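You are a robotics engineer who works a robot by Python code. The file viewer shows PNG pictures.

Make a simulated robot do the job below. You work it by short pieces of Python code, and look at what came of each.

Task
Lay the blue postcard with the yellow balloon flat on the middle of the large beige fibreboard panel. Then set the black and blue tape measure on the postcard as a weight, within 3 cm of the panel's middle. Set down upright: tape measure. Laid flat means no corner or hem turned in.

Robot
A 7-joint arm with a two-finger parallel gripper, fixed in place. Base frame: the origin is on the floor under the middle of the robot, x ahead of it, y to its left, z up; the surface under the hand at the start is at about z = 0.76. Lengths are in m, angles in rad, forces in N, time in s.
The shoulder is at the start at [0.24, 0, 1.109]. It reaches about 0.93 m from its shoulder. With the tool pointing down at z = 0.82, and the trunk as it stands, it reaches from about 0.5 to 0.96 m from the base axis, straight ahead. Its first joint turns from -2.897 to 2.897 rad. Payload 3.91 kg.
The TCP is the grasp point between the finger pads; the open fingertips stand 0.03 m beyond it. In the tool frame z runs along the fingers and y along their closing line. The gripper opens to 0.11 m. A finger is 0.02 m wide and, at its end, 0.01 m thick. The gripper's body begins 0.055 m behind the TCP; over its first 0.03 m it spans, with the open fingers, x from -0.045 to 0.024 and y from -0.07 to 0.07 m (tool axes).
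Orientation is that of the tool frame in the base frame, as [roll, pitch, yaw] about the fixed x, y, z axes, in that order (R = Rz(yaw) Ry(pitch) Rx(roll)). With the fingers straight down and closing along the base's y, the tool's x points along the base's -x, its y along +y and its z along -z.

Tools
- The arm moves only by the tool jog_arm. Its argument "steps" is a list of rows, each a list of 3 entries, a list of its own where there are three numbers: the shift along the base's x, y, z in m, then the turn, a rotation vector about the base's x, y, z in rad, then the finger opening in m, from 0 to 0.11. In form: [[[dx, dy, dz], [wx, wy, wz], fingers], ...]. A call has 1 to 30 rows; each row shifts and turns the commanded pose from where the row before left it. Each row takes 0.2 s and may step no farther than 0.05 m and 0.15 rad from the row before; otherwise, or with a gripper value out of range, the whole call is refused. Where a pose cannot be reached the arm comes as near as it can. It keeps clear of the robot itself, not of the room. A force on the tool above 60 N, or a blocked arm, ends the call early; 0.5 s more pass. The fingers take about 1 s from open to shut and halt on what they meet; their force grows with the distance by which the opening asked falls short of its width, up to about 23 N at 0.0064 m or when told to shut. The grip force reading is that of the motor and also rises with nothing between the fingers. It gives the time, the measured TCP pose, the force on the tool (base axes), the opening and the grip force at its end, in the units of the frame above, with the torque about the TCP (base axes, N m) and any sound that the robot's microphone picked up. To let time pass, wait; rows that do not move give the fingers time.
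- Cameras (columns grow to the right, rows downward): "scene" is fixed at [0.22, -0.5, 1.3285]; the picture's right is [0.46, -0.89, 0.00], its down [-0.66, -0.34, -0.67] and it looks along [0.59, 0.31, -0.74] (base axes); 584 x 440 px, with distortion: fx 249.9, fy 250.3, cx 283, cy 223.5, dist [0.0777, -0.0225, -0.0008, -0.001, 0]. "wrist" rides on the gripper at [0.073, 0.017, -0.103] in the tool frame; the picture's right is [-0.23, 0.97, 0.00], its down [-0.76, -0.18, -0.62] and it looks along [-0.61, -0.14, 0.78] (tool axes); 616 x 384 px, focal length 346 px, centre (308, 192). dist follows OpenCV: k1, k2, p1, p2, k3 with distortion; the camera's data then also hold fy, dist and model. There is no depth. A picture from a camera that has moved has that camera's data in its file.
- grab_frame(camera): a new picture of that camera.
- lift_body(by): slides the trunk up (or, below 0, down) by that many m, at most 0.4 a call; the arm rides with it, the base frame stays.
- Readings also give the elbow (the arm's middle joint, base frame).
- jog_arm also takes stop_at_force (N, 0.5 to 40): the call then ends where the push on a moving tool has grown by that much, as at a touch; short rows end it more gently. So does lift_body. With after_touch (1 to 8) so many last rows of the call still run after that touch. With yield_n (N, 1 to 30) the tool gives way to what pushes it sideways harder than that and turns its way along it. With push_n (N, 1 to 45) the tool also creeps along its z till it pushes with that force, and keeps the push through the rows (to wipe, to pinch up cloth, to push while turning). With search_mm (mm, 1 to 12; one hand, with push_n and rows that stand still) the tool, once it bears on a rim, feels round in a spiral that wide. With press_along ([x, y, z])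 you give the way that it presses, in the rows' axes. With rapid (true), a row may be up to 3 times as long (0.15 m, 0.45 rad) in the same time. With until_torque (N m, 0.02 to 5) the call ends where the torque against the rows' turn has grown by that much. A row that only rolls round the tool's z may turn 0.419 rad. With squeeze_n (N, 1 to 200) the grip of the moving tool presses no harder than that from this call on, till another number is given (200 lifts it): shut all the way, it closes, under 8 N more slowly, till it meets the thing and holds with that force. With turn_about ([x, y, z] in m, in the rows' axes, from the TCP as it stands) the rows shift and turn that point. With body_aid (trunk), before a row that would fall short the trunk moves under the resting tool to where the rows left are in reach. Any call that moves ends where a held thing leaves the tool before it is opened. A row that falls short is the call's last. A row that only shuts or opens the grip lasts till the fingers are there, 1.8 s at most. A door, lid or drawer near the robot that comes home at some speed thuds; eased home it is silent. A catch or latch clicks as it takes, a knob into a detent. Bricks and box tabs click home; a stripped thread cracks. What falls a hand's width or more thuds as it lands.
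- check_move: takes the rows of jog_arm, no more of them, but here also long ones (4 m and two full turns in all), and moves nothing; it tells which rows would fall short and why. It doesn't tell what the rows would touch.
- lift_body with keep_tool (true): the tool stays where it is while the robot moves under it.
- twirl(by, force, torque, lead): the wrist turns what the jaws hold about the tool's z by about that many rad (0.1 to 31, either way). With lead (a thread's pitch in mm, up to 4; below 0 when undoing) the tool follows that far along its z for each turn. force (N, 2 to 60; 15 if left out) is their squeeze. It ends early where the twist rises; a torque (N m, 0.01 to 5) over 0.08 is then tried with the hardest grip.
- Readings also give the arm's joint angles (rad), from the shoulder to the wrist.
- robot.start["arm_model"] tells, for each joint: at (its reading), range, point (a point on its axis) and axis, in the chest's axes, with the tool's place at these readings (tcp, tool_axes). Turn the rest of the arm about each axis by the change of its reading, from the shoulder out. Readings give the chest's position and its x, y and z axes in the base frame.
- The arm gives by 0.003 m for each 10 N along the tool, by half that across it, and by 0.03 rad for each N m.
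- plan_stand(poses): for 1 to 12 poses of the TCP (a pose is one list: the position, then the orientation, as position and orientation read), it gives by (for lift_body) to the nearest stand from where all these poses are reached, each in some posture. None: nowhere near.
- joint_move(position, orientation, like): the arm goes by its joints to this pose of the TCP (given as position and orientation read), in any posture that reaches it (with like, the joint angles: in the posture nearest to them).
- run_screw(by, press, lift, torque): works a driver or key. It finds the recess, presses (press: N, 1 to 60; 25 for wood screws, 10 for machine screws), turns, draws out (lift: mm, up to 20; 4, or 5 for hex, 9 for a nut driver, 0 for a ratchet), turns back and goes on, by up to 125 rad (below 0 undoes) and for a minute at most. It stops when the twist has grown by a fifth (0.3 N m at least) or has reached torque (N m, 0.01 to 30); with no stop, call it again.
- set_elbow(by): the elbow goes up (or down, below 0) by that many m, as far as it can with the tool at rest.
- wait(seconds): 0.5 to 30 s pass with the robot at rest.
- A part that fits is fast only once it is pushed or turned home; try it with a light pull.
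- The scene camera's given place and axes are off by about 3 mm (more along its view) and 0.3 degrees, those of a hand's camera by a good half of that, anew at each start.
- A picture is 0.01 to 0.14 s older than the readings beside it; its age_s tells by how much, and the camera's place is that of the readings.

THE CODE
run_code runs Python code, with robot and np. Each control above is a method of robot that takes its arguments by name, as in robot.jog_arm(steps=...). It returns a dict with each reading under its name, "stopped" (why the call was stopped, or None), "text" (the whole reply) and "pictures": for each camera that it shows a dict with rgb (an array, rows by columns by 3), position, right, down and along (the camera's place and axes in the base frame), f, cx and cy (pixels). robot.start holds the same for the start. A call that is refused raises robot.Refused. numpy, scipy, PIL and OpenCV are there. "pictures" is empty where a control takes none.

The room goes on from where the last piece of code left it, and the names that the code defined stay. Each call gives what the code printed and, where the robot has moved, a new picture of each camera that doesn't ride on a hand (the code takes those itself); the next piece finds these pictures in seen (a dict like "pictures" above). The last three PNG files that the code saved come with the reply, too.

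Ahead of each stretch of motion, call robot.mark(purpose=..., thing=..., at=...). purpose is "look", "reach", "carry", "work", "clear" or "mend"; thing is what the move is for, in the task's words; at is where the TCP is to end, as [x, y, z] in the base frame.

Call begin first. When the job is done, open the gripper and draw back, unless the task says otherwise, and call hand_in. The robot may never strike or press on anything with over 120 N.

Request:
begin()

```text
The code runs in /workdir/runs/start0.
clock: 0.0
position: [0.6627, 0.0753, 1.0257]
orientation: [-3.141, -0.001, 3.142]
contact_force: [0.3, -0.3, 0.1]
ft_torque: [-0.01, 0.0, -0.04]
finger_gap: 0.11
grasp_force: 0.1
joint angles: [-1.15, 1.555, 1.234, 2.009, -1.705, -1.883, -0.878]
elbow: [0.4153, 0.317, 1.1168]
trunk travel left (down, up): [-0.624, 0.058]
chest position: [0.1416, 0.0007, 1.1097]
chest axes: [[1.0, 0.0002, 0.0], [-0.0002, 1.0, 0.0], [0.0, 0.0, 1.0]]
at 0 s; pictures: scene
```

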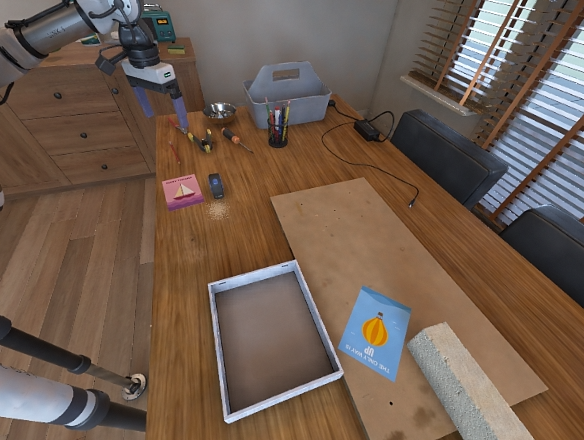

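```python
from PIL import Image
import cv2
print(robot.start.keys())
print(robot.start['arm_model'])
s=robot.grab_frame(camera='scene'); w=robot.grab_frame(camera='wrist')
S0=s['pictures']['scene']; W0=w['pictures']['wrist']
for P in (S0,W0): print({k:v for k,v in P.items() if k!='rgb'})
Image.fromarray(S0['rgb']).resize((584*3,440*3),Image.LANCZOS).save('s0.png')
Image.fromarray(W0['rgb']).resize((616*2,384*2),Image.LANCZOS).save('w0.png')
```

```text
dict_keys(['stopped', 'text', 'clock', 'position', 'orientation', 'contact_force', 'ft_torque', 'finger_gap', 'grasp_force', 'joint angles', 'elbow', 'trunk travel left (down, up)', 'chest position', 'chest axes', 'pictures', 'arm_model'])
{'at': [-1.15087, 1.55456, 1.23342, 2.00922, -1.70449, -1.88304, -0.87808], 'range': [[-2.86234, 2.86234], [-1.15192, 2.16421], [-2.56563, 2.56563], [0.03491, 2.56563], [-2.86234, 2.86234], [-2.00713, 2.00713], [-3.00197, 3.00197]], 'point': [[0.1, 0.0, 0.1], [0.1, 0.0, 0.0], [0.144, 0.0986, -0.0017], [0.2772, 0.3153, 0.0059], [0.3734, 0.2545, 0.0456], [0.5224, 0.0754, 0.1207], [0.5224, 0.0754, 0.0507]], 'axis': [[0.0, 0.0, -1.0], [0.9131, -0.4077, 0.0], [0.4077, 0.913, -0.0161], [0.2961, -0.1489, -0.9435], [0.609, -0.7315, 0.3066], [-0.7688, -0.6395, 0.001], [-0.0011, -0.0002, -1.0]], 'slides': [False, False, False, False, False, False, False], 'tcp': [0.5222, 0.0753, -0.0843], 'tool_axes': [[-1.0, -0.0011, 0.0011], [-0.0011, 1.0, -0.0002], [-0.0011, -0.0002, -1.0]]}
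{'position': array([ 0.22  , -0.5   ,  1.3285]), 'right': array([ 0.4588, -0.8886,  0.    ]), 'down': array([-0.6616, -0.3416, -0.6676]), 'along': array([ 0.5932,  0.3063, -0.7446]), 'f': 249.9, 'cx': 283.0, 'cy': 223.5, 'fy': 250.3, 'dist': array([ 0.0777, -0.0225, -0.0008, -0.001 ,  0.    ]), 'model': 'radial', 'age_s': 0.123}
{'position': array([0.5892, 0.0934, 1.1293]), 'right': array([ 2.253e-01,  9.742e-01, -1.000e-04]), 'down': array([ 0.7637, -0.1766,  0.621 ]), 'along': array([ 0.605 , -0.14  , -0.7838]), 'f': 346.1, 'cx': 308.0, 'cy': 192.0, 'age_s': 0.044}
at 0 s; pictures: s0.png, w0.png
```

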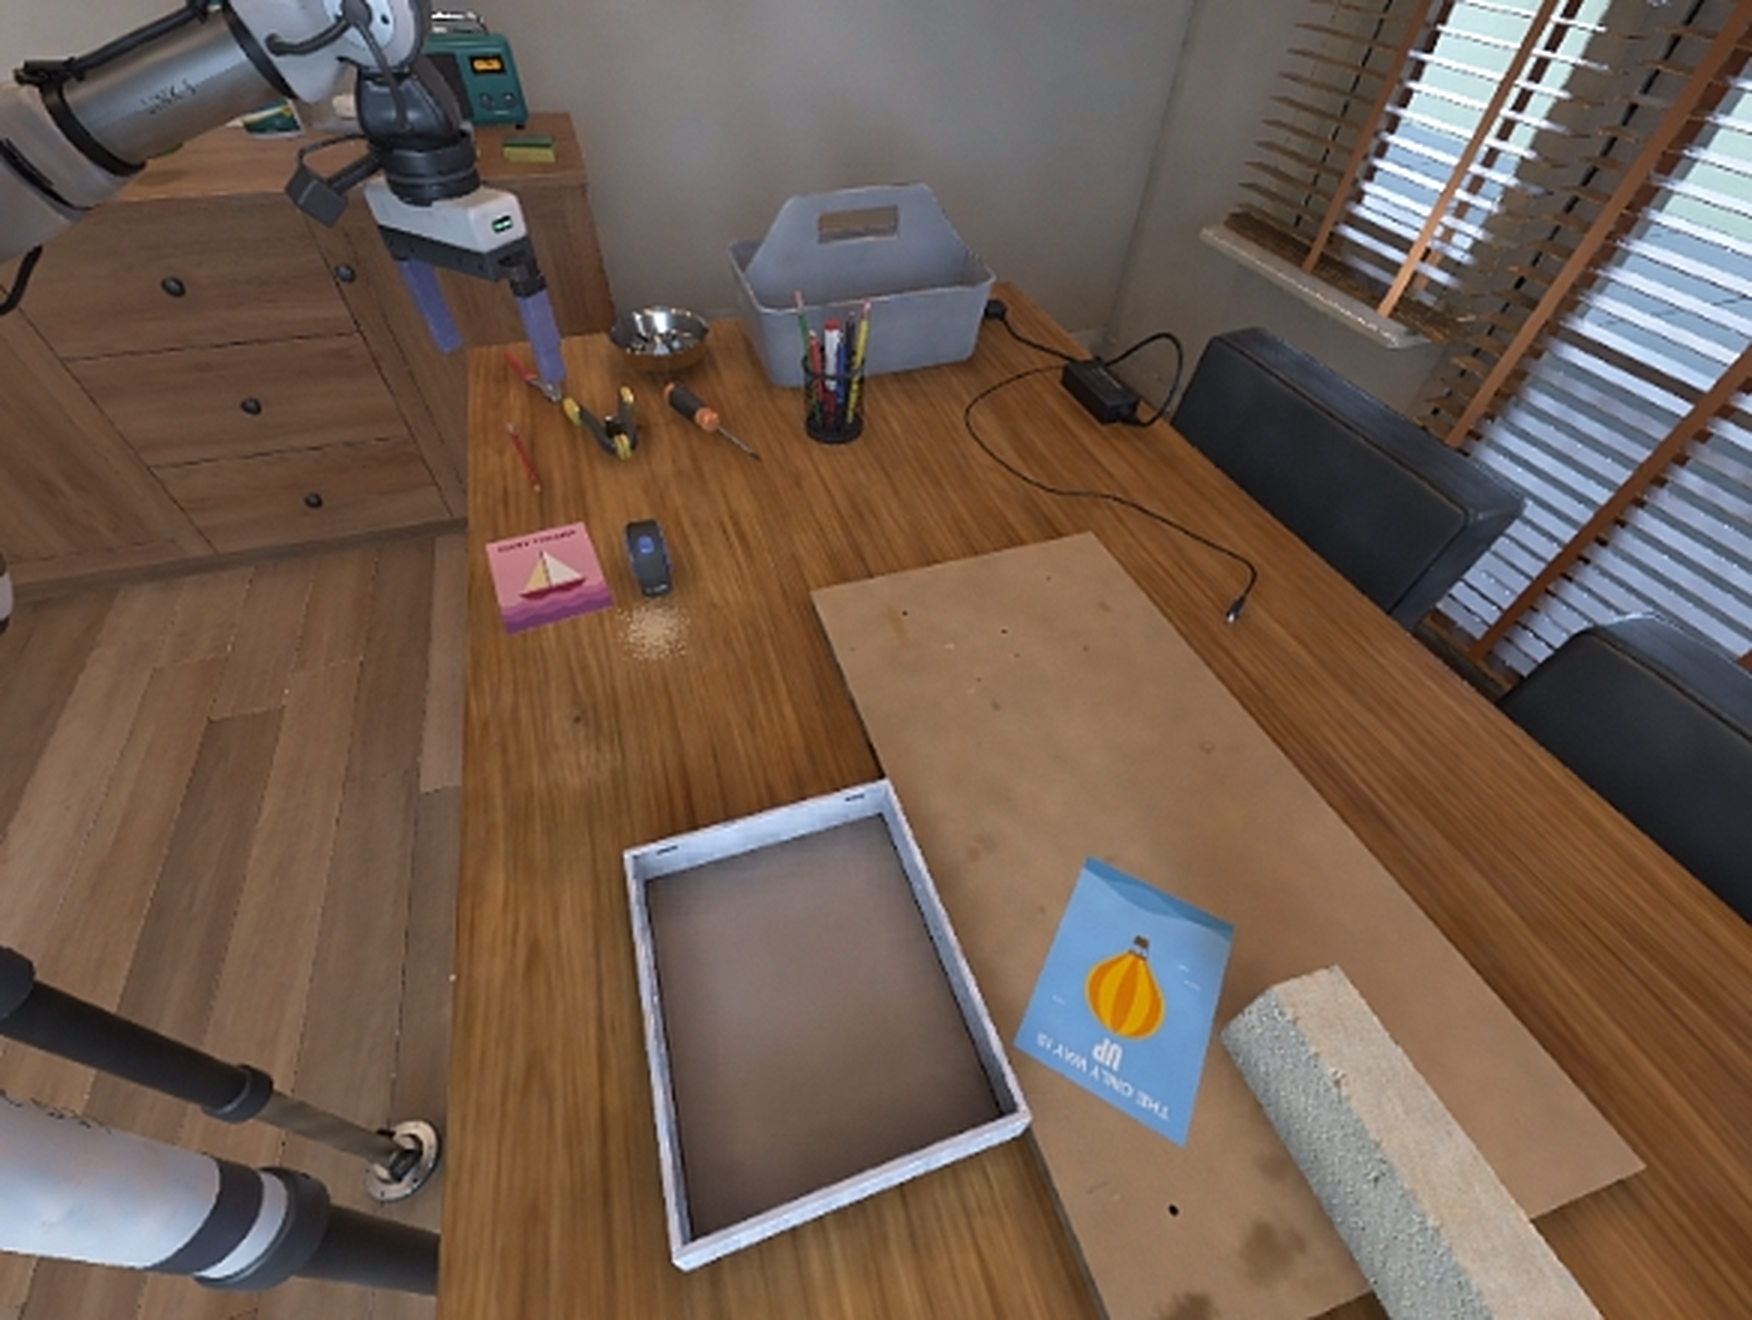

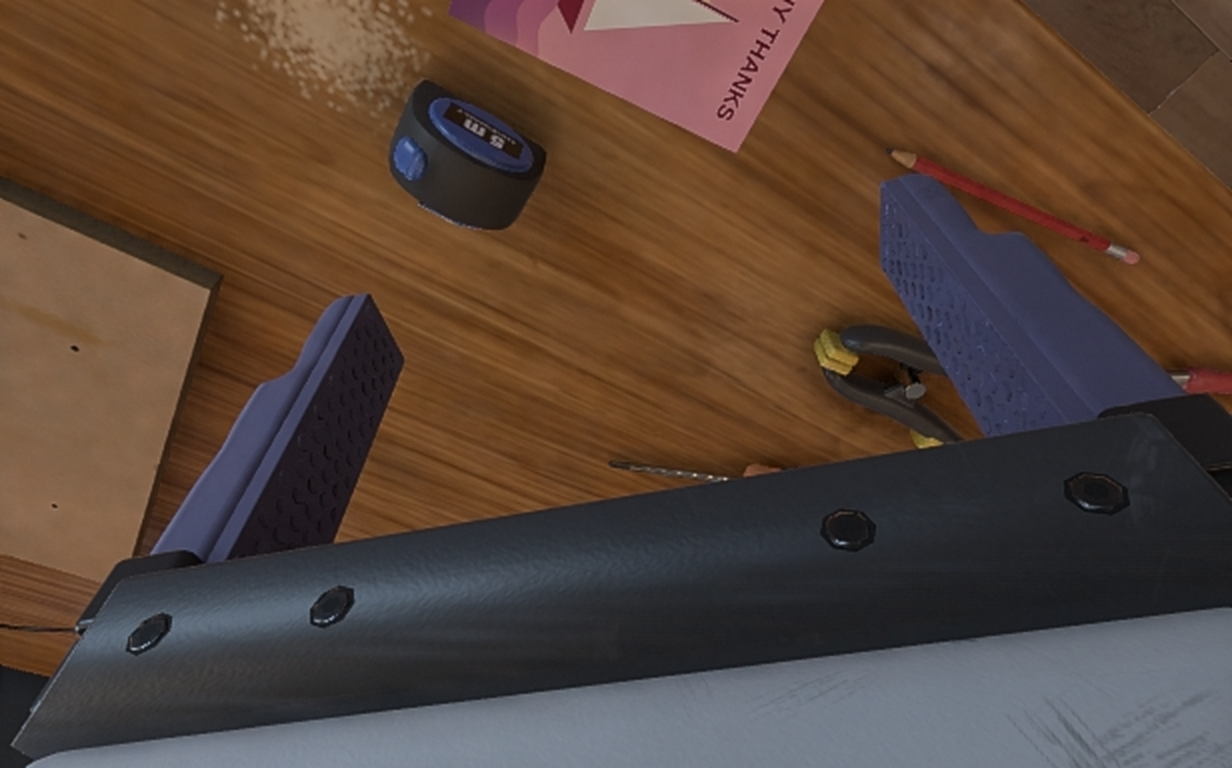

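```python
def ray(P,u,v):
    K=np.array([[P['f'],0,P['cx']],[0,P.get('fy',P['f']),P['cy']],[0,0,1.]])
    d=P.get('dist',None)
    if d is None: d=np.zeros(5)
    p=cv2.undistortPointsIter(np.array([[[u,v]]],float),K,np.array(d,float),None,None,(3,100,1e-9))[0,0]
    r=P['right']*p[0]+P['down']*p[1]+P['along']
    return r/np.linalg.norm(r)
def hit(P,u,v,z):
    r=ray(P,u,v); t=(z-P['position'][2])/r[2]; return P['position']+t*r
def proj(P,X):
    X=np.atleast_2d(np.array(X,float))-P['position']
    C=np.stack([X@P['right'],X@P['down'],X@P['along']],1)
    K=np.array([[P['f'],0,P['cx']],[0,P.get('fy',P['f']),P['cy']],[0,0,1.]])
    d=P.get('dist',None)
    if d is None: d=np.zeros(5)
    return cv2.projectPoints(C,np.zeros(3),np.zeros(3),K,np.array(d,float))[0][:,0]
def tri(obs):
    A=np.zeros((3,3));b=np.zeros(3)
    for P,u,v in obs:
        r=ray(P,u,v);M=np.eye(3)-np.outer(r,r);A+=M;b+=M@P['position']
    X=np.linalg.solve(A,b)
    return X,[np.linalg.norm(np.cross(X-P['position'],ray(P,u,v))) for P,u,v in obs]
def crop(P,x0,y0,x1,y1,k,name,grid=10):
    im=cv2.resize(P['rgb'][y0:y1,x0:x1],None,fx=k,fy=k,interpolation=cv2.INTER_CUBIC).copy()
    for x in range((x0//grid+1)*grid,x1,grid):
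        X=int((x-x0+.5)*k); cv2.line(im,(X,0),(X,8),(255,255,0),1); cv2.putText(im,str(x),(X-12,20),0,.35,(255,255,0),1)
    for y in range((y0//grid+1)*grid,y1,grid):
        Y=int((y-y0+.5)*k); cv2.line(im,(0,Y),(8,Y),(255,255,0),1); cv2.putText(im,str(y),(10,Y+4),0,.35,(255,255,0),1)
    Image.fromarray(im).save(name)
np.set_printoptions(precision=4,suppress=True)
s3=lambda x,y:((x+.5)/3-.5,(y+.5)/3-.5)
w2=lambda x,y:((x+.5)/2-.5,(y+.5)/2-.5)
print('panel corner',tri([(S0,*s3(811,592)),(W0,*w2(212,290))]))
print('pink corner',tri([(S0,*s3(583,522)),(W0,*w2(737,152))]))
print('pink corner2',tri([(S0,*s3(613,603)),(W0,*w2(449,14))]))
print('hole',tri([(S0,*s3(905,612)),(W0,*w2(74,348))]))
print('hole',tri([(S0,*s3(1004,631)),(W0,*w2(54,506))]))
for z in (0.76,0.77,0.78):
    print(z)
    for n,p in dict(A=(811,592),B=(1091,532),C=(1645,1167),e1=(1030,1140),e2=(1113,1318),e3=(1325,1316),c1=(1088,856),c2=(1235,925),c3=(1184,1147),c4=(1014,1045)).items():
        print(n,hit(S0,*s3(*p),z))
crop(S0,320,260,560,440,6,'a.png')
crop(S0,190,160,240,220,16,'b.png')
crop(W0,180,25,290,130,9,'c.png')
```

```text
panel corner (array([ 0.7391, -0.1835,  0.7795]), [np.float64(0.0012537960427738866), np.float64(0.0012537960427740269)])
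pink corner (array([0.731 , 0.1252, 0.7692]), [np.float64(0.0011487966154364775), np.float64(0.0011487966154367125)])
pink corner2 (array([0.6352, 0.0026, 0.7699]), [np.float64(0.0004634804807443371), np.float64(0.00046348048074449836)])
hole (array([ 0.7554, -0.2881,  0.7819]), [np.float64(0.0009854221562474756), np.float64(0.000985422156247482)])
hole (array([ 0.8424, -0.385 ,  0.7672]), [np.float64(0.035144187852030814), np.float64(0.03514418785203066)])
0.76
A [ 0.7592 -0.1723  0.76  ]
B [ 1.0071 -0.4213  0.76  ]
C [ 0.5337 -0.8896  0.76  ]
e1 [ 0.3676 -0.554   0.76  ]
e2 [ 0.3088 -0.6203  0.76  ]
e3 [ 0.3656 -0.7238  0.76  ]
c1 [ 0.5813 -0.5351  0.76  ]
c2 [ 0.5765 -0.6488  0.76  ]
c3 [ 0.4101 -0.641   0.76  ]
c4 [ 0.4158 -0.5273  0.76  ]
0.77
A [ 0.7497 -0.178   0.77  ]
B [ 0.9933 -0.4227  0.77  ]
C [ 0.5281 -0.8828  0.77  ]
e1 [ 0.365  -0.5531  0.77  ]
e2 [ 0.3072 -0.6182  0.77  ]
e3 [ 0.363  -0.7199  0.77  ]
c1 [ 0.575  -0.5345  0.77  ]
c2 [ 0.5702 -0.6462  0.77  ]
c3 [ 0.4068 -0.6385  0.77  ]
c4 [ 0.4124 -0.5269  0.77  ]
0.78
A [ 0.7403 -0.1838  0.78  ]
B [ 0.9794 -0.4241  0.78  ]
C [ 0.5226 -0.8759  0.78  ]
e1 [ 0.3624 -0.5521  0.78  ]
e2 [ 0.3057 -0.6161  0.78  ]
e3 [ 0.3605 -0.716   0.78  ]
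c1 [ 0.5686 -0.5339  0.78  ]
c2 [ 0.564  -0.6436  0.78  ]
c3 [ 0.4035 -0.636   0.78  ]
c4 [ 0.4089 -0.5264  0.78  ]
at 0 s; pictures: a.png, b.png, c.png
```

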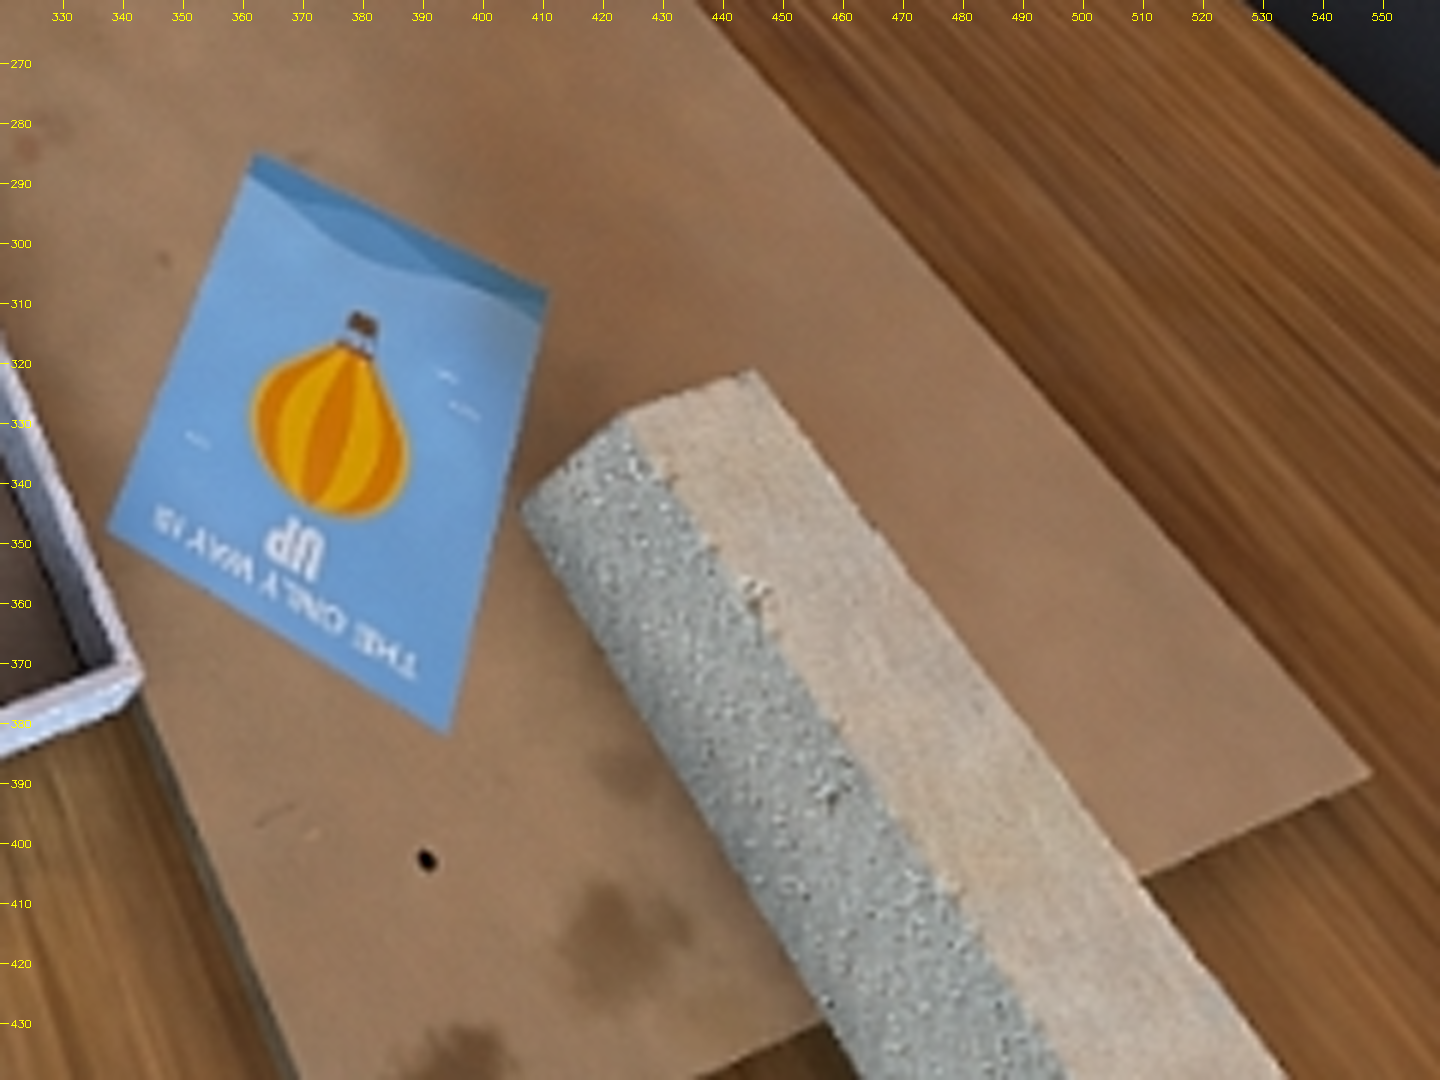

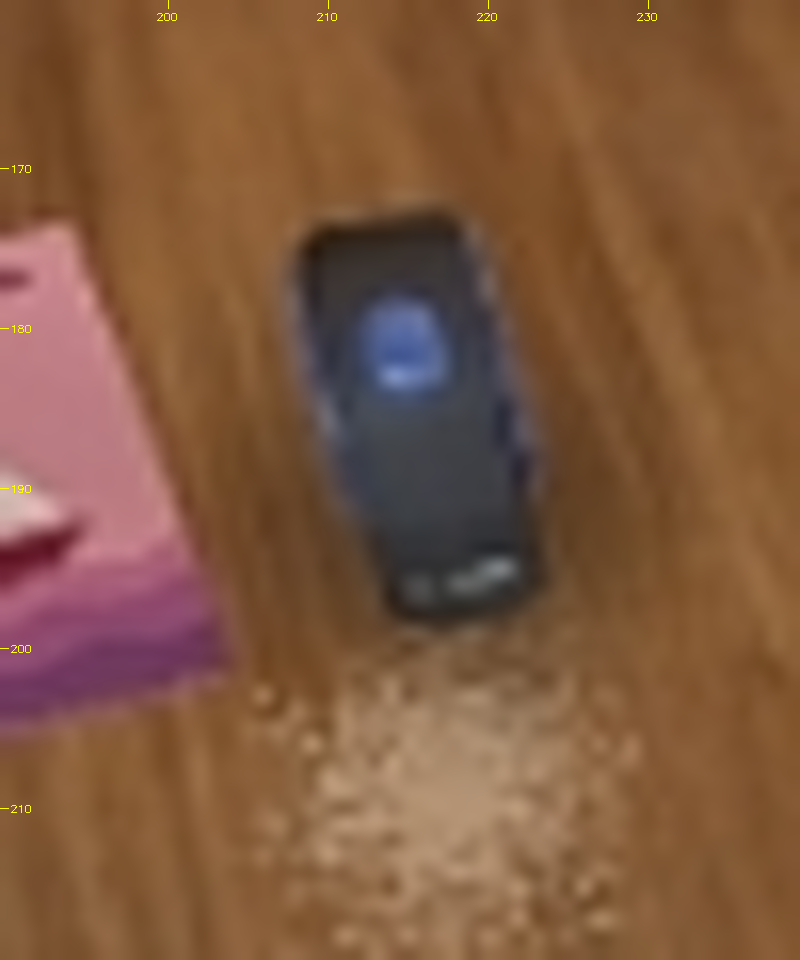

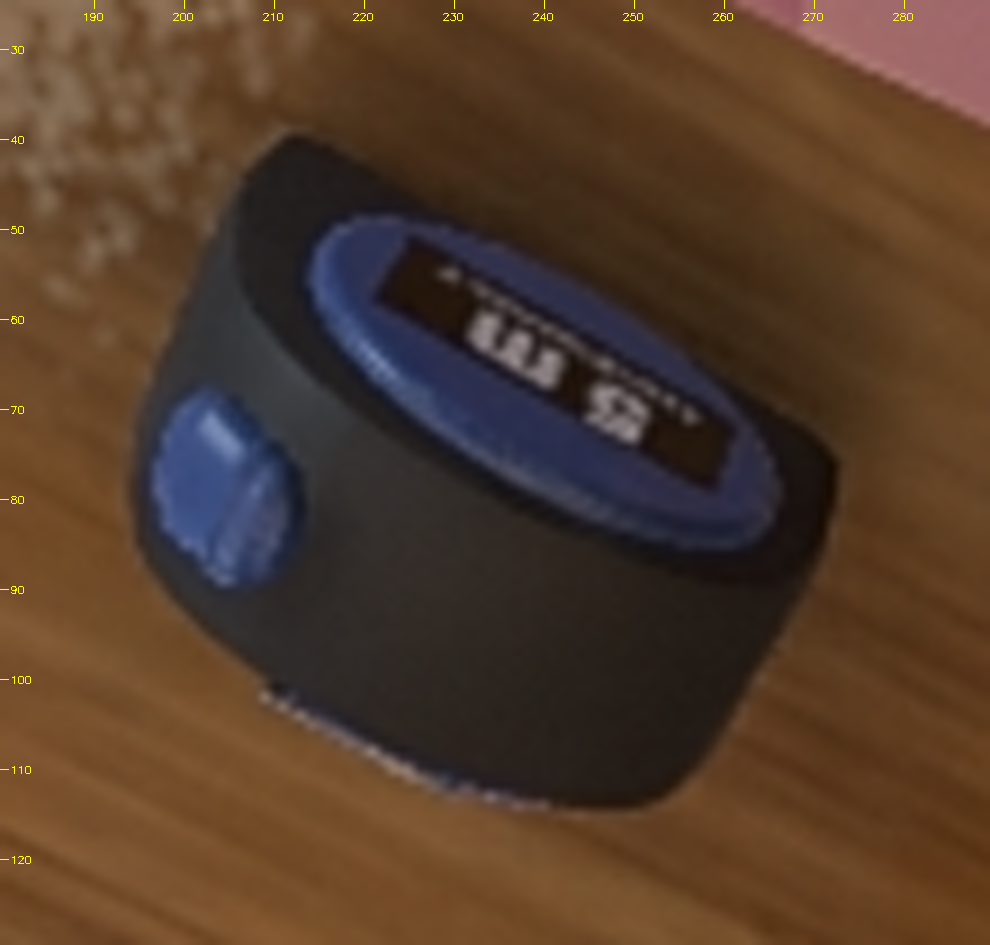

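```python
from scipy.spatial.transform import Rotation as Rot
from scipy.ndimage import map_coordinates
def topview(P,z,x0,x1,y0,y1,res=0.001):
    xs=np.arange(x1,x0,-res); ys=np.arange(y1,y0,-res)
    X,Y=np.meshgrid(xs,ys,indexing='ij')
    pts=np.stack([X.ravel(),Y.ravel(),np.full(X.size,z)],1)
    uv=proj(P,pts).astype(np.float32)
    uv[((pts-P['position'])@P['along'])<0.02]=-10
    uv=uv.reshape(X.shape+(2,))
    return cv2.remap(P['rgb'],uv[...,0],uv[...,1],cv2.INTER_CUBIC)
Image.fromarray(topview(S0,0.78,0.2,1.1,-0.95,0.2)).save('a.png')
b=hit(S0,406.5,344.5,0.78); print('block foot',b)
for z in (0.82,0.83,0.84,0.85,0.86): print(z,hit(S0,424,328,z),hit(S0,445,321,z))
print('tray foot',hit(S0,*s3(690,1270),0.768))
for z in (0.79,0.80,0.81,0.82): print(z,hit(S0,*s3(675,1258),z),hit(S0,343,372,z),hit(S0,*s3(888,779),z))
print('button',tri([(S0,214.7,181),(W0,204,78)]))
print(hit(W0,212,39,0.768),hit(W0,272.5,75,0.768))
p0=np.array(robot.start['position'])
for yaw in (0,-0.5,-0.785,-1.1):
    r=robot.check_move(steps=[[list(np.array([0.5,-0.58,0.90])-p0),[0,0,yaw],0.05],[[0,0,-0.09],[0,0,0],0.05],[[0.145,0.055,0],[0,0,0],0.05]])
    print(yaw,r['text'])
```

```text
block foot [ 0.4805 -0.6459  0.78  ]
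0.82 [ 0.5086 -0.6601  0.82  ] [ 0.5423 -0.6942  0.82  ]
0.83 [ 0.5029 -0.6569  0.83  ] [ 0.5359 -0.6903  0.83  ]
0.84 [ 0.4972 -0.6538  0.84  ] [ 0.5296 -0.6865  0.84  ]
0.85 [ 0.4915 -0.6506  0.85  ] [ 0.5233 -0.6827  0.85  ]
0.86 [ 0.4859 -0.6475  0.86  ] [ 0.5169 -0.6789  0.86  ]
tray foot [ 0.2162 -0.3992  0.768 ]
0.79 [ 0.2168 -0.3927  0.79  ] [ 0.3713 -0.5475  0.79  ] [ 0.5545 -0.3638  0.79  ]
0.8 [ 0.2168 -0.3947  0.8   ] [ 0.3685 -0.5466  0.8   ] [ 0.5483 -0.3663  0.8   ]
0.81 [ 0.2169 -0.3967  0.81  ] [ 0.3657 -0.5458  0.81  ] [ 0.5421 -0.3689  0.81  ]
0.82 [ 0.2169 -0.3987  0.82  ] [ 0.3629 -0.5449  0.82  ] [ 0.5359 -0.3714  0.82  ]
button (array([ 0.6776, -0.0215,  0.8281]), [np.float64(0.0013872988306348542), np.float64(0.0013872988306352079)])
[ 0.6592 -0.02    0.768 ] [0.7069 0.0279 0.768 ]
0 every row is in reach
-0.5 every row is in reach
-0.785 every row is in reach
-1.1 every row is in reach
at 0 s; pictures: scene, a.png
```

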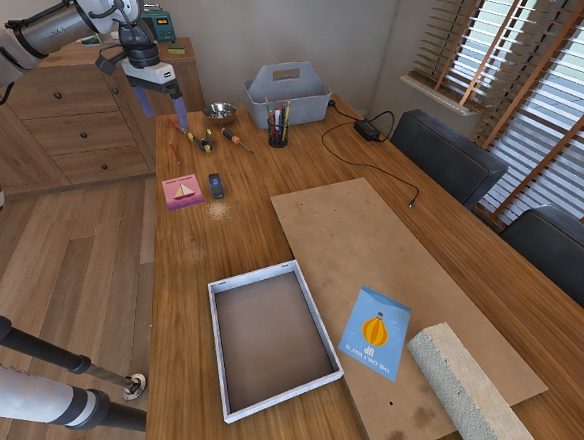

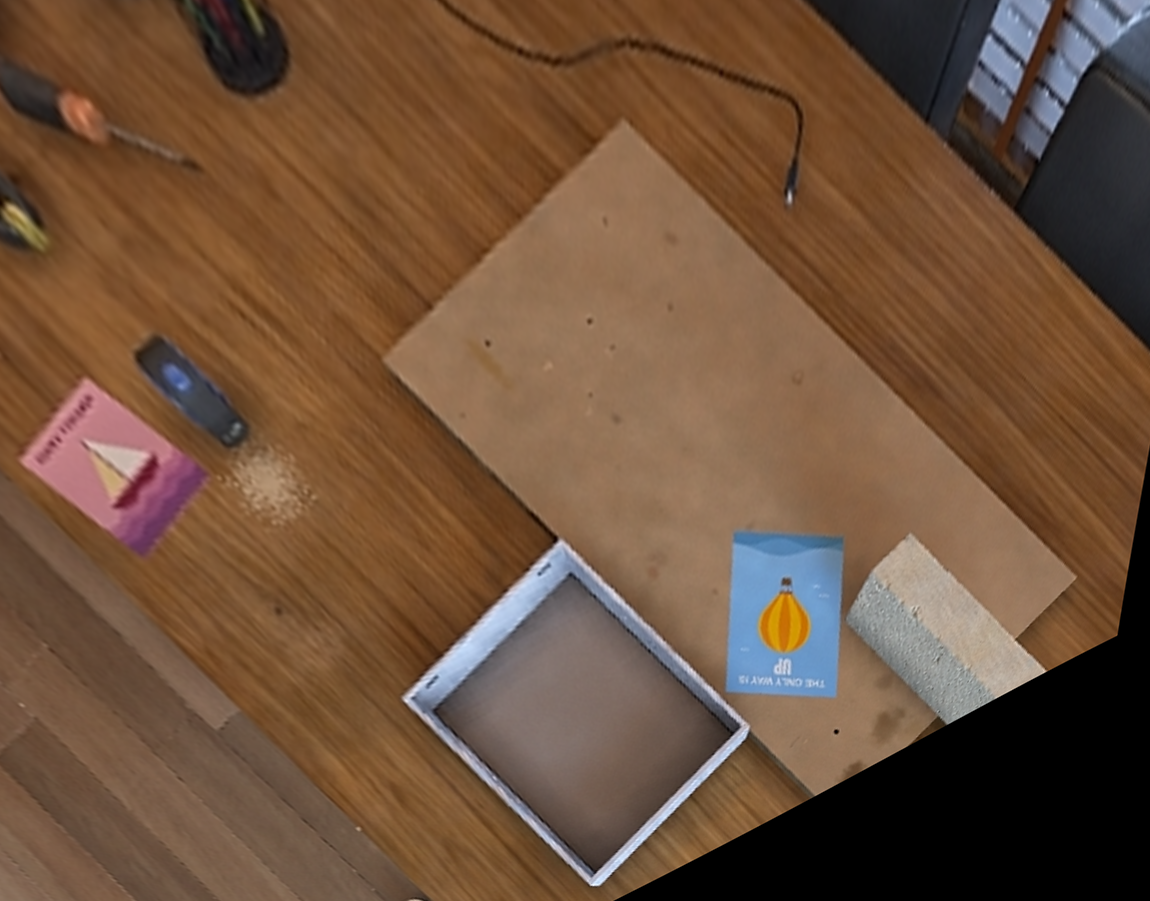

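```python
last=robot.start
def Rdown(yaw): return Rot.from_euler('z',yaw)*Rot.from_matrix(np.diag([-1.,1,-1]))
def cur(): return np.array(last['position']),Rot.from_euler('xyz',last['orientation'])
def plan(ctrl,R1,g0,g1,vmax=0.045,wmax=0.13,nmin=2,rot_end=1.0,g_span=(0,0.8)):
    from math import comb
    p,R=cur(); C=np.array([p]+[np.array(c,float) for c in ctrl]); n=len(C)-1
    t=np.linspace(0,1,600)
    B=sum(comb(n,i)*((1-t)**(n-i)*t**i)[:,None]*C[i] for i in range(n+1))
    L=np.r_[0,np.cumsum(np.linalg.norm(np.diff(B,axis=0),axis=1))]
    rv=(R1*R.inv()).as_rotvec()
    for N in range(nmin,31):
        k=np.arange(N)+.5; wv=np.minimum(1,np.minimum(k,N-k)/2.0); s=np.r_[0,np.cumsum(wv)]/wv.sum()
        P=np.stack([np.interp(s*L[-1],L,B[:,j]) for j in range(3)],1)
        a=np.clip(s/rot_end,0,1)
        dP=np.diff(P,axis=0); dW=np.diff(a)[:,None]*rv
        if np.linalg.norm(dP,axis=1).max()<=vmax and np.linalg.norm(dW,axis=1).max()<=wmax: break
    else: raise Exception('too long')
    g=g0+(g1-g0)*np.clip((s[1:]-g_span[0])/(g_span[1]-g_span[0]),0,1)
    return [[dP[i].tolist(),dW[i].tolist(),float(g[i])] for i in range(N)]
def jog(rows,**k):
    global last
    last=robot.jog_arm(steps=rows,**k); print(last['text']); return last
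tgt=[0.508,-0.575,0.90]
rows=plan([[0.58,-0.45,1.02],tgt],Rdown(-np.pi/2),0.11,0.055,rot_end=0.9)
print(len(rows),robot.check_move(steps=rows)['text'])
robot.mark(purpose='reach',thing='blue postcard with the yellow balloon',at=[0.508,-0.575,0.81])
jog(rows)
W1=robot.grab_frame(camera='wrist')['pictures']['wrist']
Image.fromarray(W1['rgb']).resize((616*2,384*2),Image.LANCZOS).save('w.png')
```

```text
18 every row is in reach
clock: 4.6
position: [0.5084, -0.5727, 0.8996]
orientation: [3.138, 0.0, 1.57]
contact_force: [0.2, 0.6, 0.2]
ft_torque: [0.0, 0.01, 0.02]
finger_gap: 0.0551
grasp_force: 0.0
joint angles: [0.531, 1.593, 1.621, 1.21, -1.607, -1.532, -0.166]
elbow: [0.5362, -0.2126, 1.1194]
joints allow a turn about the tool's z of: [3.142, -2.793]
trunk travel left (down, up): [-0.624, 0.058]
chest position: [0.1387, 0.0001, 1.112]
chest axes: [[1.0, 0.0, 0.0], [0.0, 1.0, -0.0001], [0.0, 0.0001, 1.0]]
at 5 s; pictures: scene, w.png
```

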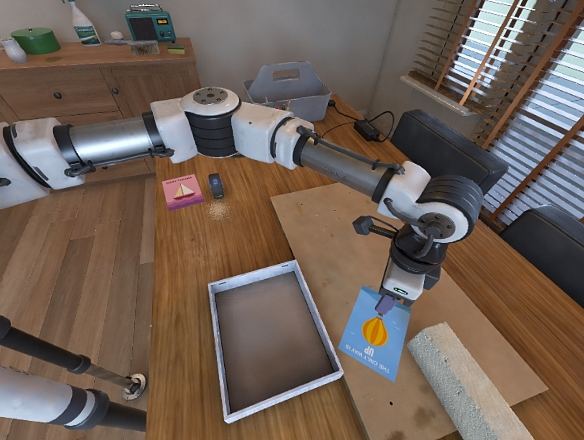

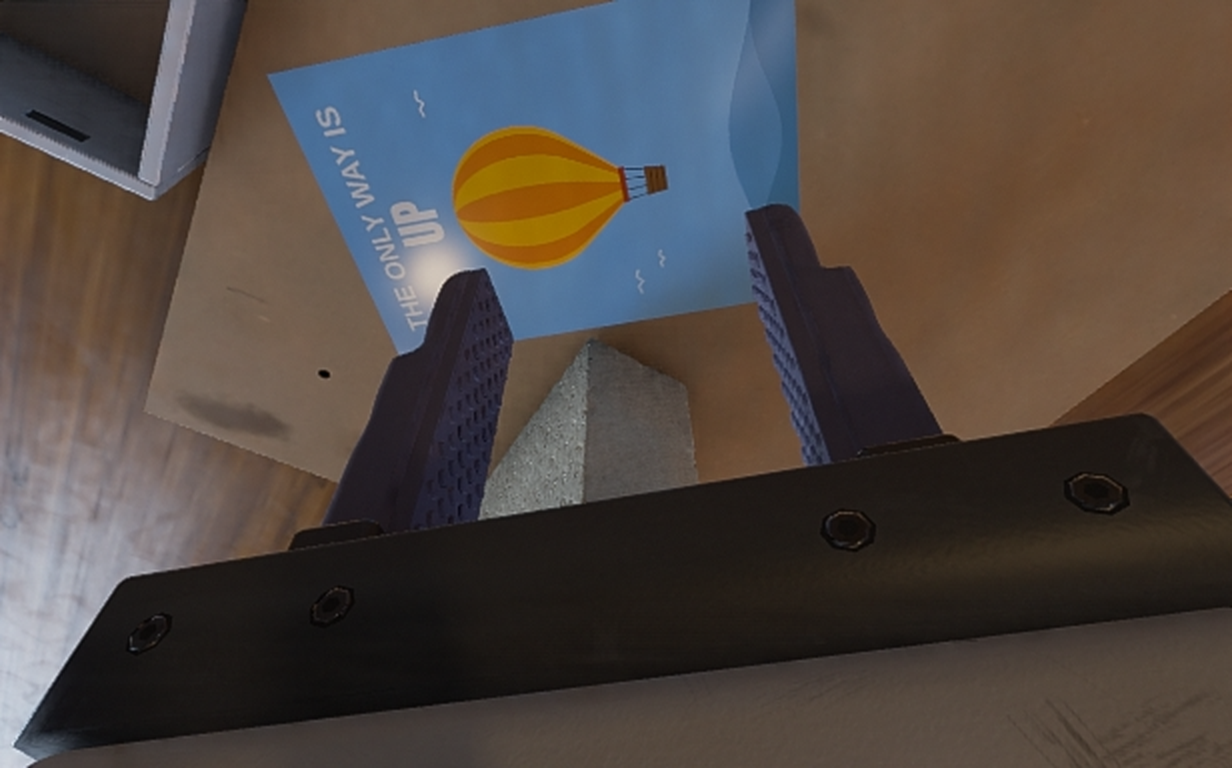

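```python
print('card corner',tri([(S0,337.3,347.7),(W1,*w2(267,74))]))
print('basket',tri([(S0,380,313.5),(W1,*w2(656,178))]))
print('hole',tri([(S0,390.7,402.8),(W1,*w2(324,374))]))
for z in (0.778,0.78,0.782):
    print(z,'D',hit(W1,*w2(144,411),z),'A',hit(W0,*w2(212,290),z),'c4',hit(W1,*w2(267,74),z),hit(S0,337.3,347.7,z),'hole',hit(W1,*w2(324,374),z),hit(S0,390.7,402.8,z),'blk',hit(W1,*w2(592,339),z))
```

```text
card corner (array([ 0.4092, -0.5288,  0.7811]), [np.float64(0.0033321491071192457), np.float64(0.003332149107119469)])
basket (array([ 0.5173, -0.5871,  0.7855]), [np.float64(0.0023173850074697175), np.float64(0.002317385007469809)])
hole (array([ 0.37  , -0.6383,  0.7807]), [np.float64(0.0027452392377601666), np.float64(0.0027452392377600664)])
0.778 D [ 0.2835 -0.6436  0.778 ] A [ 0.7385 -0.1837  0.778 ] c4 [ 0.4078 -0.5326  0.778 ] [ 0.4098 -0.5257  0.778 ] hole [ 0.3684 -0.643   0.778 ] [ 0.3695 -0.6364  0.778 ] blk [ 0.4803 -0.6514  0.778 ]
0.78 D [ 0.2856 -0.6423  0.78  ] A [ 0.7376 -0.1822  0.78  ] c4 [ 0.4088 -0.5323  0.78  ] [ 0.4091 -0.5256  0.78  ] hole [ 0.3698 -0.6417  0.78  ] [ 0.369  -0.6359  0.78  ] blk [ 0.4807 -0.6501  0.78  ]
0.782 D [ 0.2877 -0.641   0.782 ] A [ 0.7368 -0.1806  0.782 ] c4 [ 0.4099 -0.532   0.782 ] [ 0.4084 -0.5255  0.782 ] hole [ 0.3712 -0.6405  0.782 ] [ 0.3684 -0.6354  0.782 ] blk [ 0.4811 -0.6488  0.782 ]
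at 5 s; pictures: none, as the robot has not moved
```

```python
robot.mark(purpose='reach',thing='blue postcard with the yellow balloon',at=[0.506,-0.578,0.811])
jog(plan([[0.506,-0.578,0.819]],Rdown(-np.pi/2),0.055,0.055,vmax=0.025))
jog([[[0,0,-0.0012],[0,0,0],0.055]]*15,stop_at_force=2.5)
W2=robot.grab_frame(camera='wrist')['pictures']['wrist']
Image.fromarray(W2['rgb']).resize((616*2,384*2),Image.LANCZOS).save('w.png')
```

```text
clock: 6.7
position: [0.5062, -0.5791, 0.8177]
orientation: [-3.135, -0.001, 1.569]
contact_force: [-0.2, 0.4, -0.1]
ft_torque: [0.0, -0.04, -0.01]
finger_gap: 0.0551
grasp_force: 0.2
joint angles: [0.565, 1.489, 1.689, 1.141, -1.552, -1.428, -0.141]
elbow: [0.5233, -0.2195, 1.0763]
joints allow a turn about the tool's z of: [3.142, -2.793]
trunk travel left (down, up): [-0.624, 0.058]
chest position: [0.1396, 0.0002, 1.1082]
chest axes: [[1.0, 0.0, 0.0], [0.0, 1.0, 0.0], [0.0, 0.0, 1.0]]
clock: 9.1
position: [0.5057, -0.5795, 0.8097]
orientation: [-3.137, -0.001, 1.568]
contact_force: [-0.4, 0.0, 0.7]
ft_torque: [-0.03, 0.01, 0.02]
finger_gap: 0.0551
grasp_force: 0.1
joint angles: [0.571, 1.475, 1.691, 1.134, -1.539, -1.419, -0.14]
elbow: [0.5225, -0.2229, 1.0715]
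joints allow a turn about the tool's z of: [3.142, -2.793]
trunk travel left (down, up): [-0.624, 0.059]
chest position: [0.1396, 0.0002, 1.1082]
chest axes: [[1.0, 0.0, 0.0], [0.0, 1.0, 0.0], [0.0, 0.0, 1.0]]
stopped in row 10: the force on the tool changed by as much as was asked; the commanded pose now lies on the row's line, as far along as the tool got
at 9 s; pictures: scene, w.png
```

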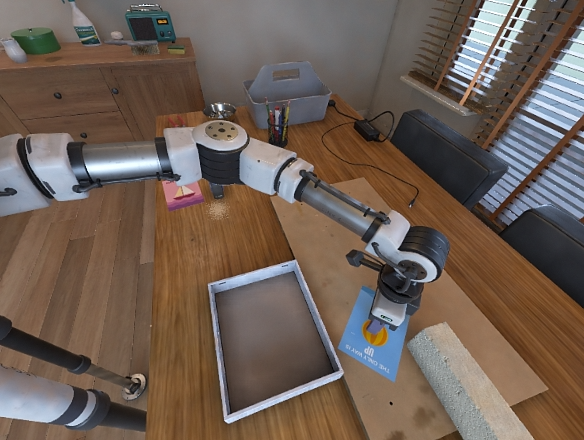

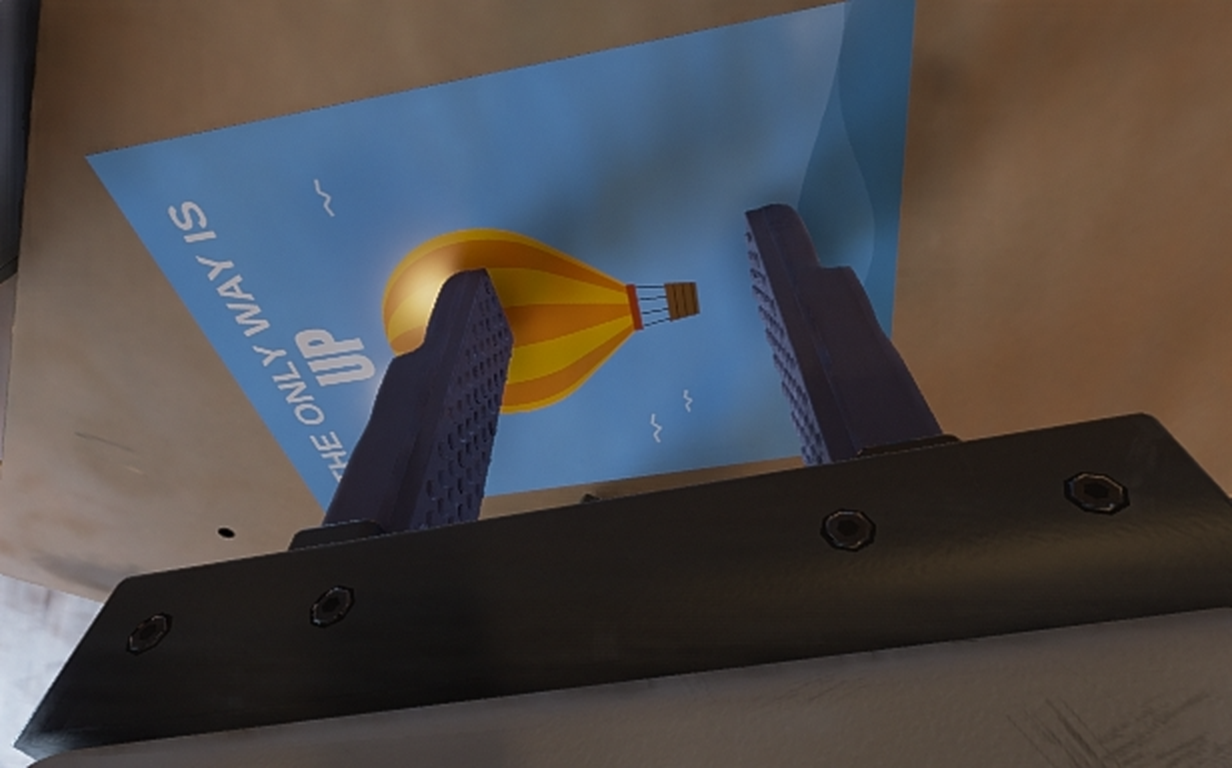

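```python
cc=np.mean([hit(S0,*p,0.78) for p in [(361.8,284.5),(411.3,307.7),(394.3,382.2),(337.3,347.7)]],0)
mid=(hit(S0,*s3(811,592),0.78)+hit(S0,548.3,388.3,0.78))/2
d=mid-cc; print(cc,mid,d)
p_touch=cur()[0].copy(); p_end=p_touch+d
robot.mark(purpose='work',thing='blue postcard with the yellow balloon',at=p_end.tolist())
u=d/np.linalg.norm(d)
rows=[[(u*s).tolist(),[0,0,0],0.055] for s in (0,0,0.002,0.004,0.006,0.008,0.008,0.008,0.006,0.003)]
jog(rows,push_n=5)
W3=robot.grab_frame(camera='wrist')['pictures']['wrist']
Image.fromarray(W3['rgb']).resize((616*2,384*2),Image.LANCZOS).save('w.png')
```

```text
[ 0.4865 -0.5844  0.78  ] [ 0.6319 -0.5301  0.78  ] [0.1454 0.0542 0.    ]
clock: 11.4
position: [0.5479, -0.5634, 0.8107]
orientation: [-3.14, 0.002, 1.567]
contact_force: [-0.7, -1.1, 4.5]
ft_torque: [0.04, -0.11, -0.02]
finger_gap: 0.0548
grasp_force: 0.0
joint angles: [0.517, 1.466, 1.677, 1.105, -1.525, -1.426, -0.058]
elbow: [0.5337, -0.2048, 1.0671]
joints allow a turn about the tool's z of: [2.967, -2.967]
trunk travel left (down, up): [-0.624, 0.059]
chest position: [0.1395, 0.0004, 1.1082]
chest axes: [[1.0, 0.0, 0.0002], [0.0, 1.0, -0.0002], [-0.0002, 0.0002, 1.0]]
at 11 s; pictures: scene, w.png
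```

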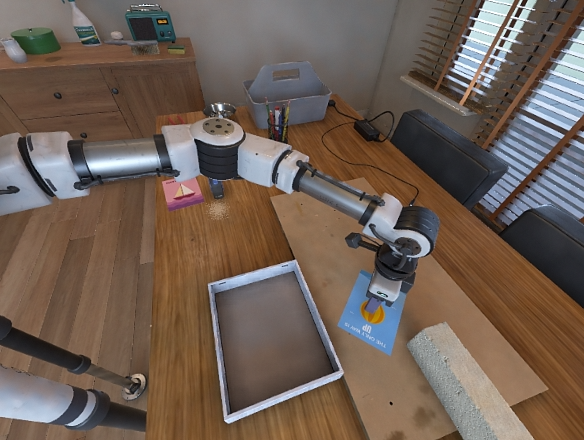

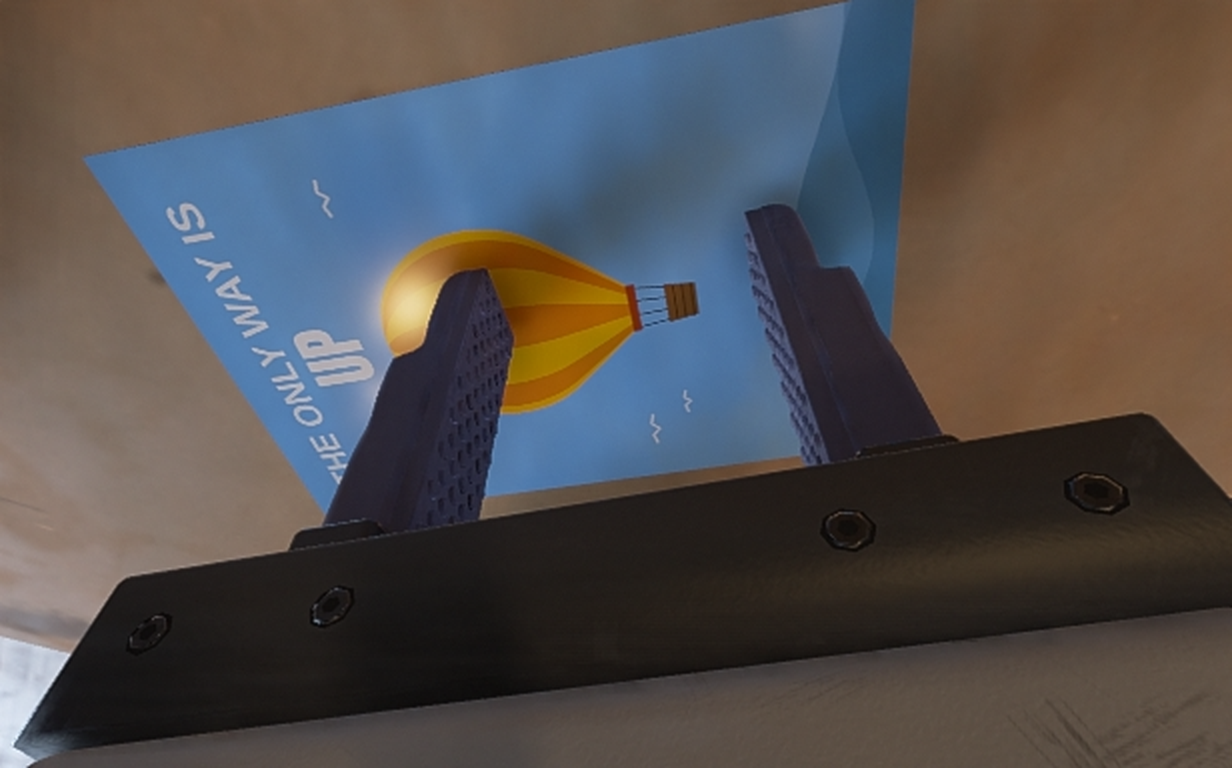

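```python
p,R=cur()
rows=plan([[p_end[0],p_end[1],p[2]]],R,0.055,0.055,vmax=0.0095)
jog(rows,push_n=5)
W4=robot.grab_frame(camera='wrist')['pictures']['wrist']
S4=robot.grab_frame(camera='scene')['pictures']['scene']
Image.fromarray(W4['rgb']).resize((616*2,384*2),Image.LANCZOS).save('w.png')
def tv(S,name):
    im=topview(S,0.78,0.2,1.1,-0.95,0.2).copy()
    cv2.drawMarker(im,(int(round((0.2-mid[1])*1000)),int(round((1.1-mid[0])*1000))),(255,0,0),cv2.MARKER_CROSS,30,1)
    Image.fromarray(im).save(name)
tv(S4,'a.png')
```

```text
clock: 14.6
position: [0.649, -0.5271, 0.8093]
orientation: [-3.14, 0.001, 1.567]
contact_force: [-1.2, -1.9, 5.3]
ft_torque: [0.06, -0.11, -0.02]
finger_gap: 0.0548
grasp_force: 0.1
joint angles: [0.436, 1.443, 1.632, 0.937, -1.506, -1.445, 0.192]
elbow: [0.5477, -0.1837, 1.0599]
joints allow a turn about the tool's z of: [2.793, -3.142]
trunk travel left (down, up): [-0.624, 0.059]
chest position: [0.1392, 0.0004, 1.1083]
chest axes: [[1.0, 0.0, 0.0005], [0.0, 1.0, -0.0002], [-0.0005, 0.0002, 1.0]]
at 15 s; pictures: scene, w.png, a.png
```

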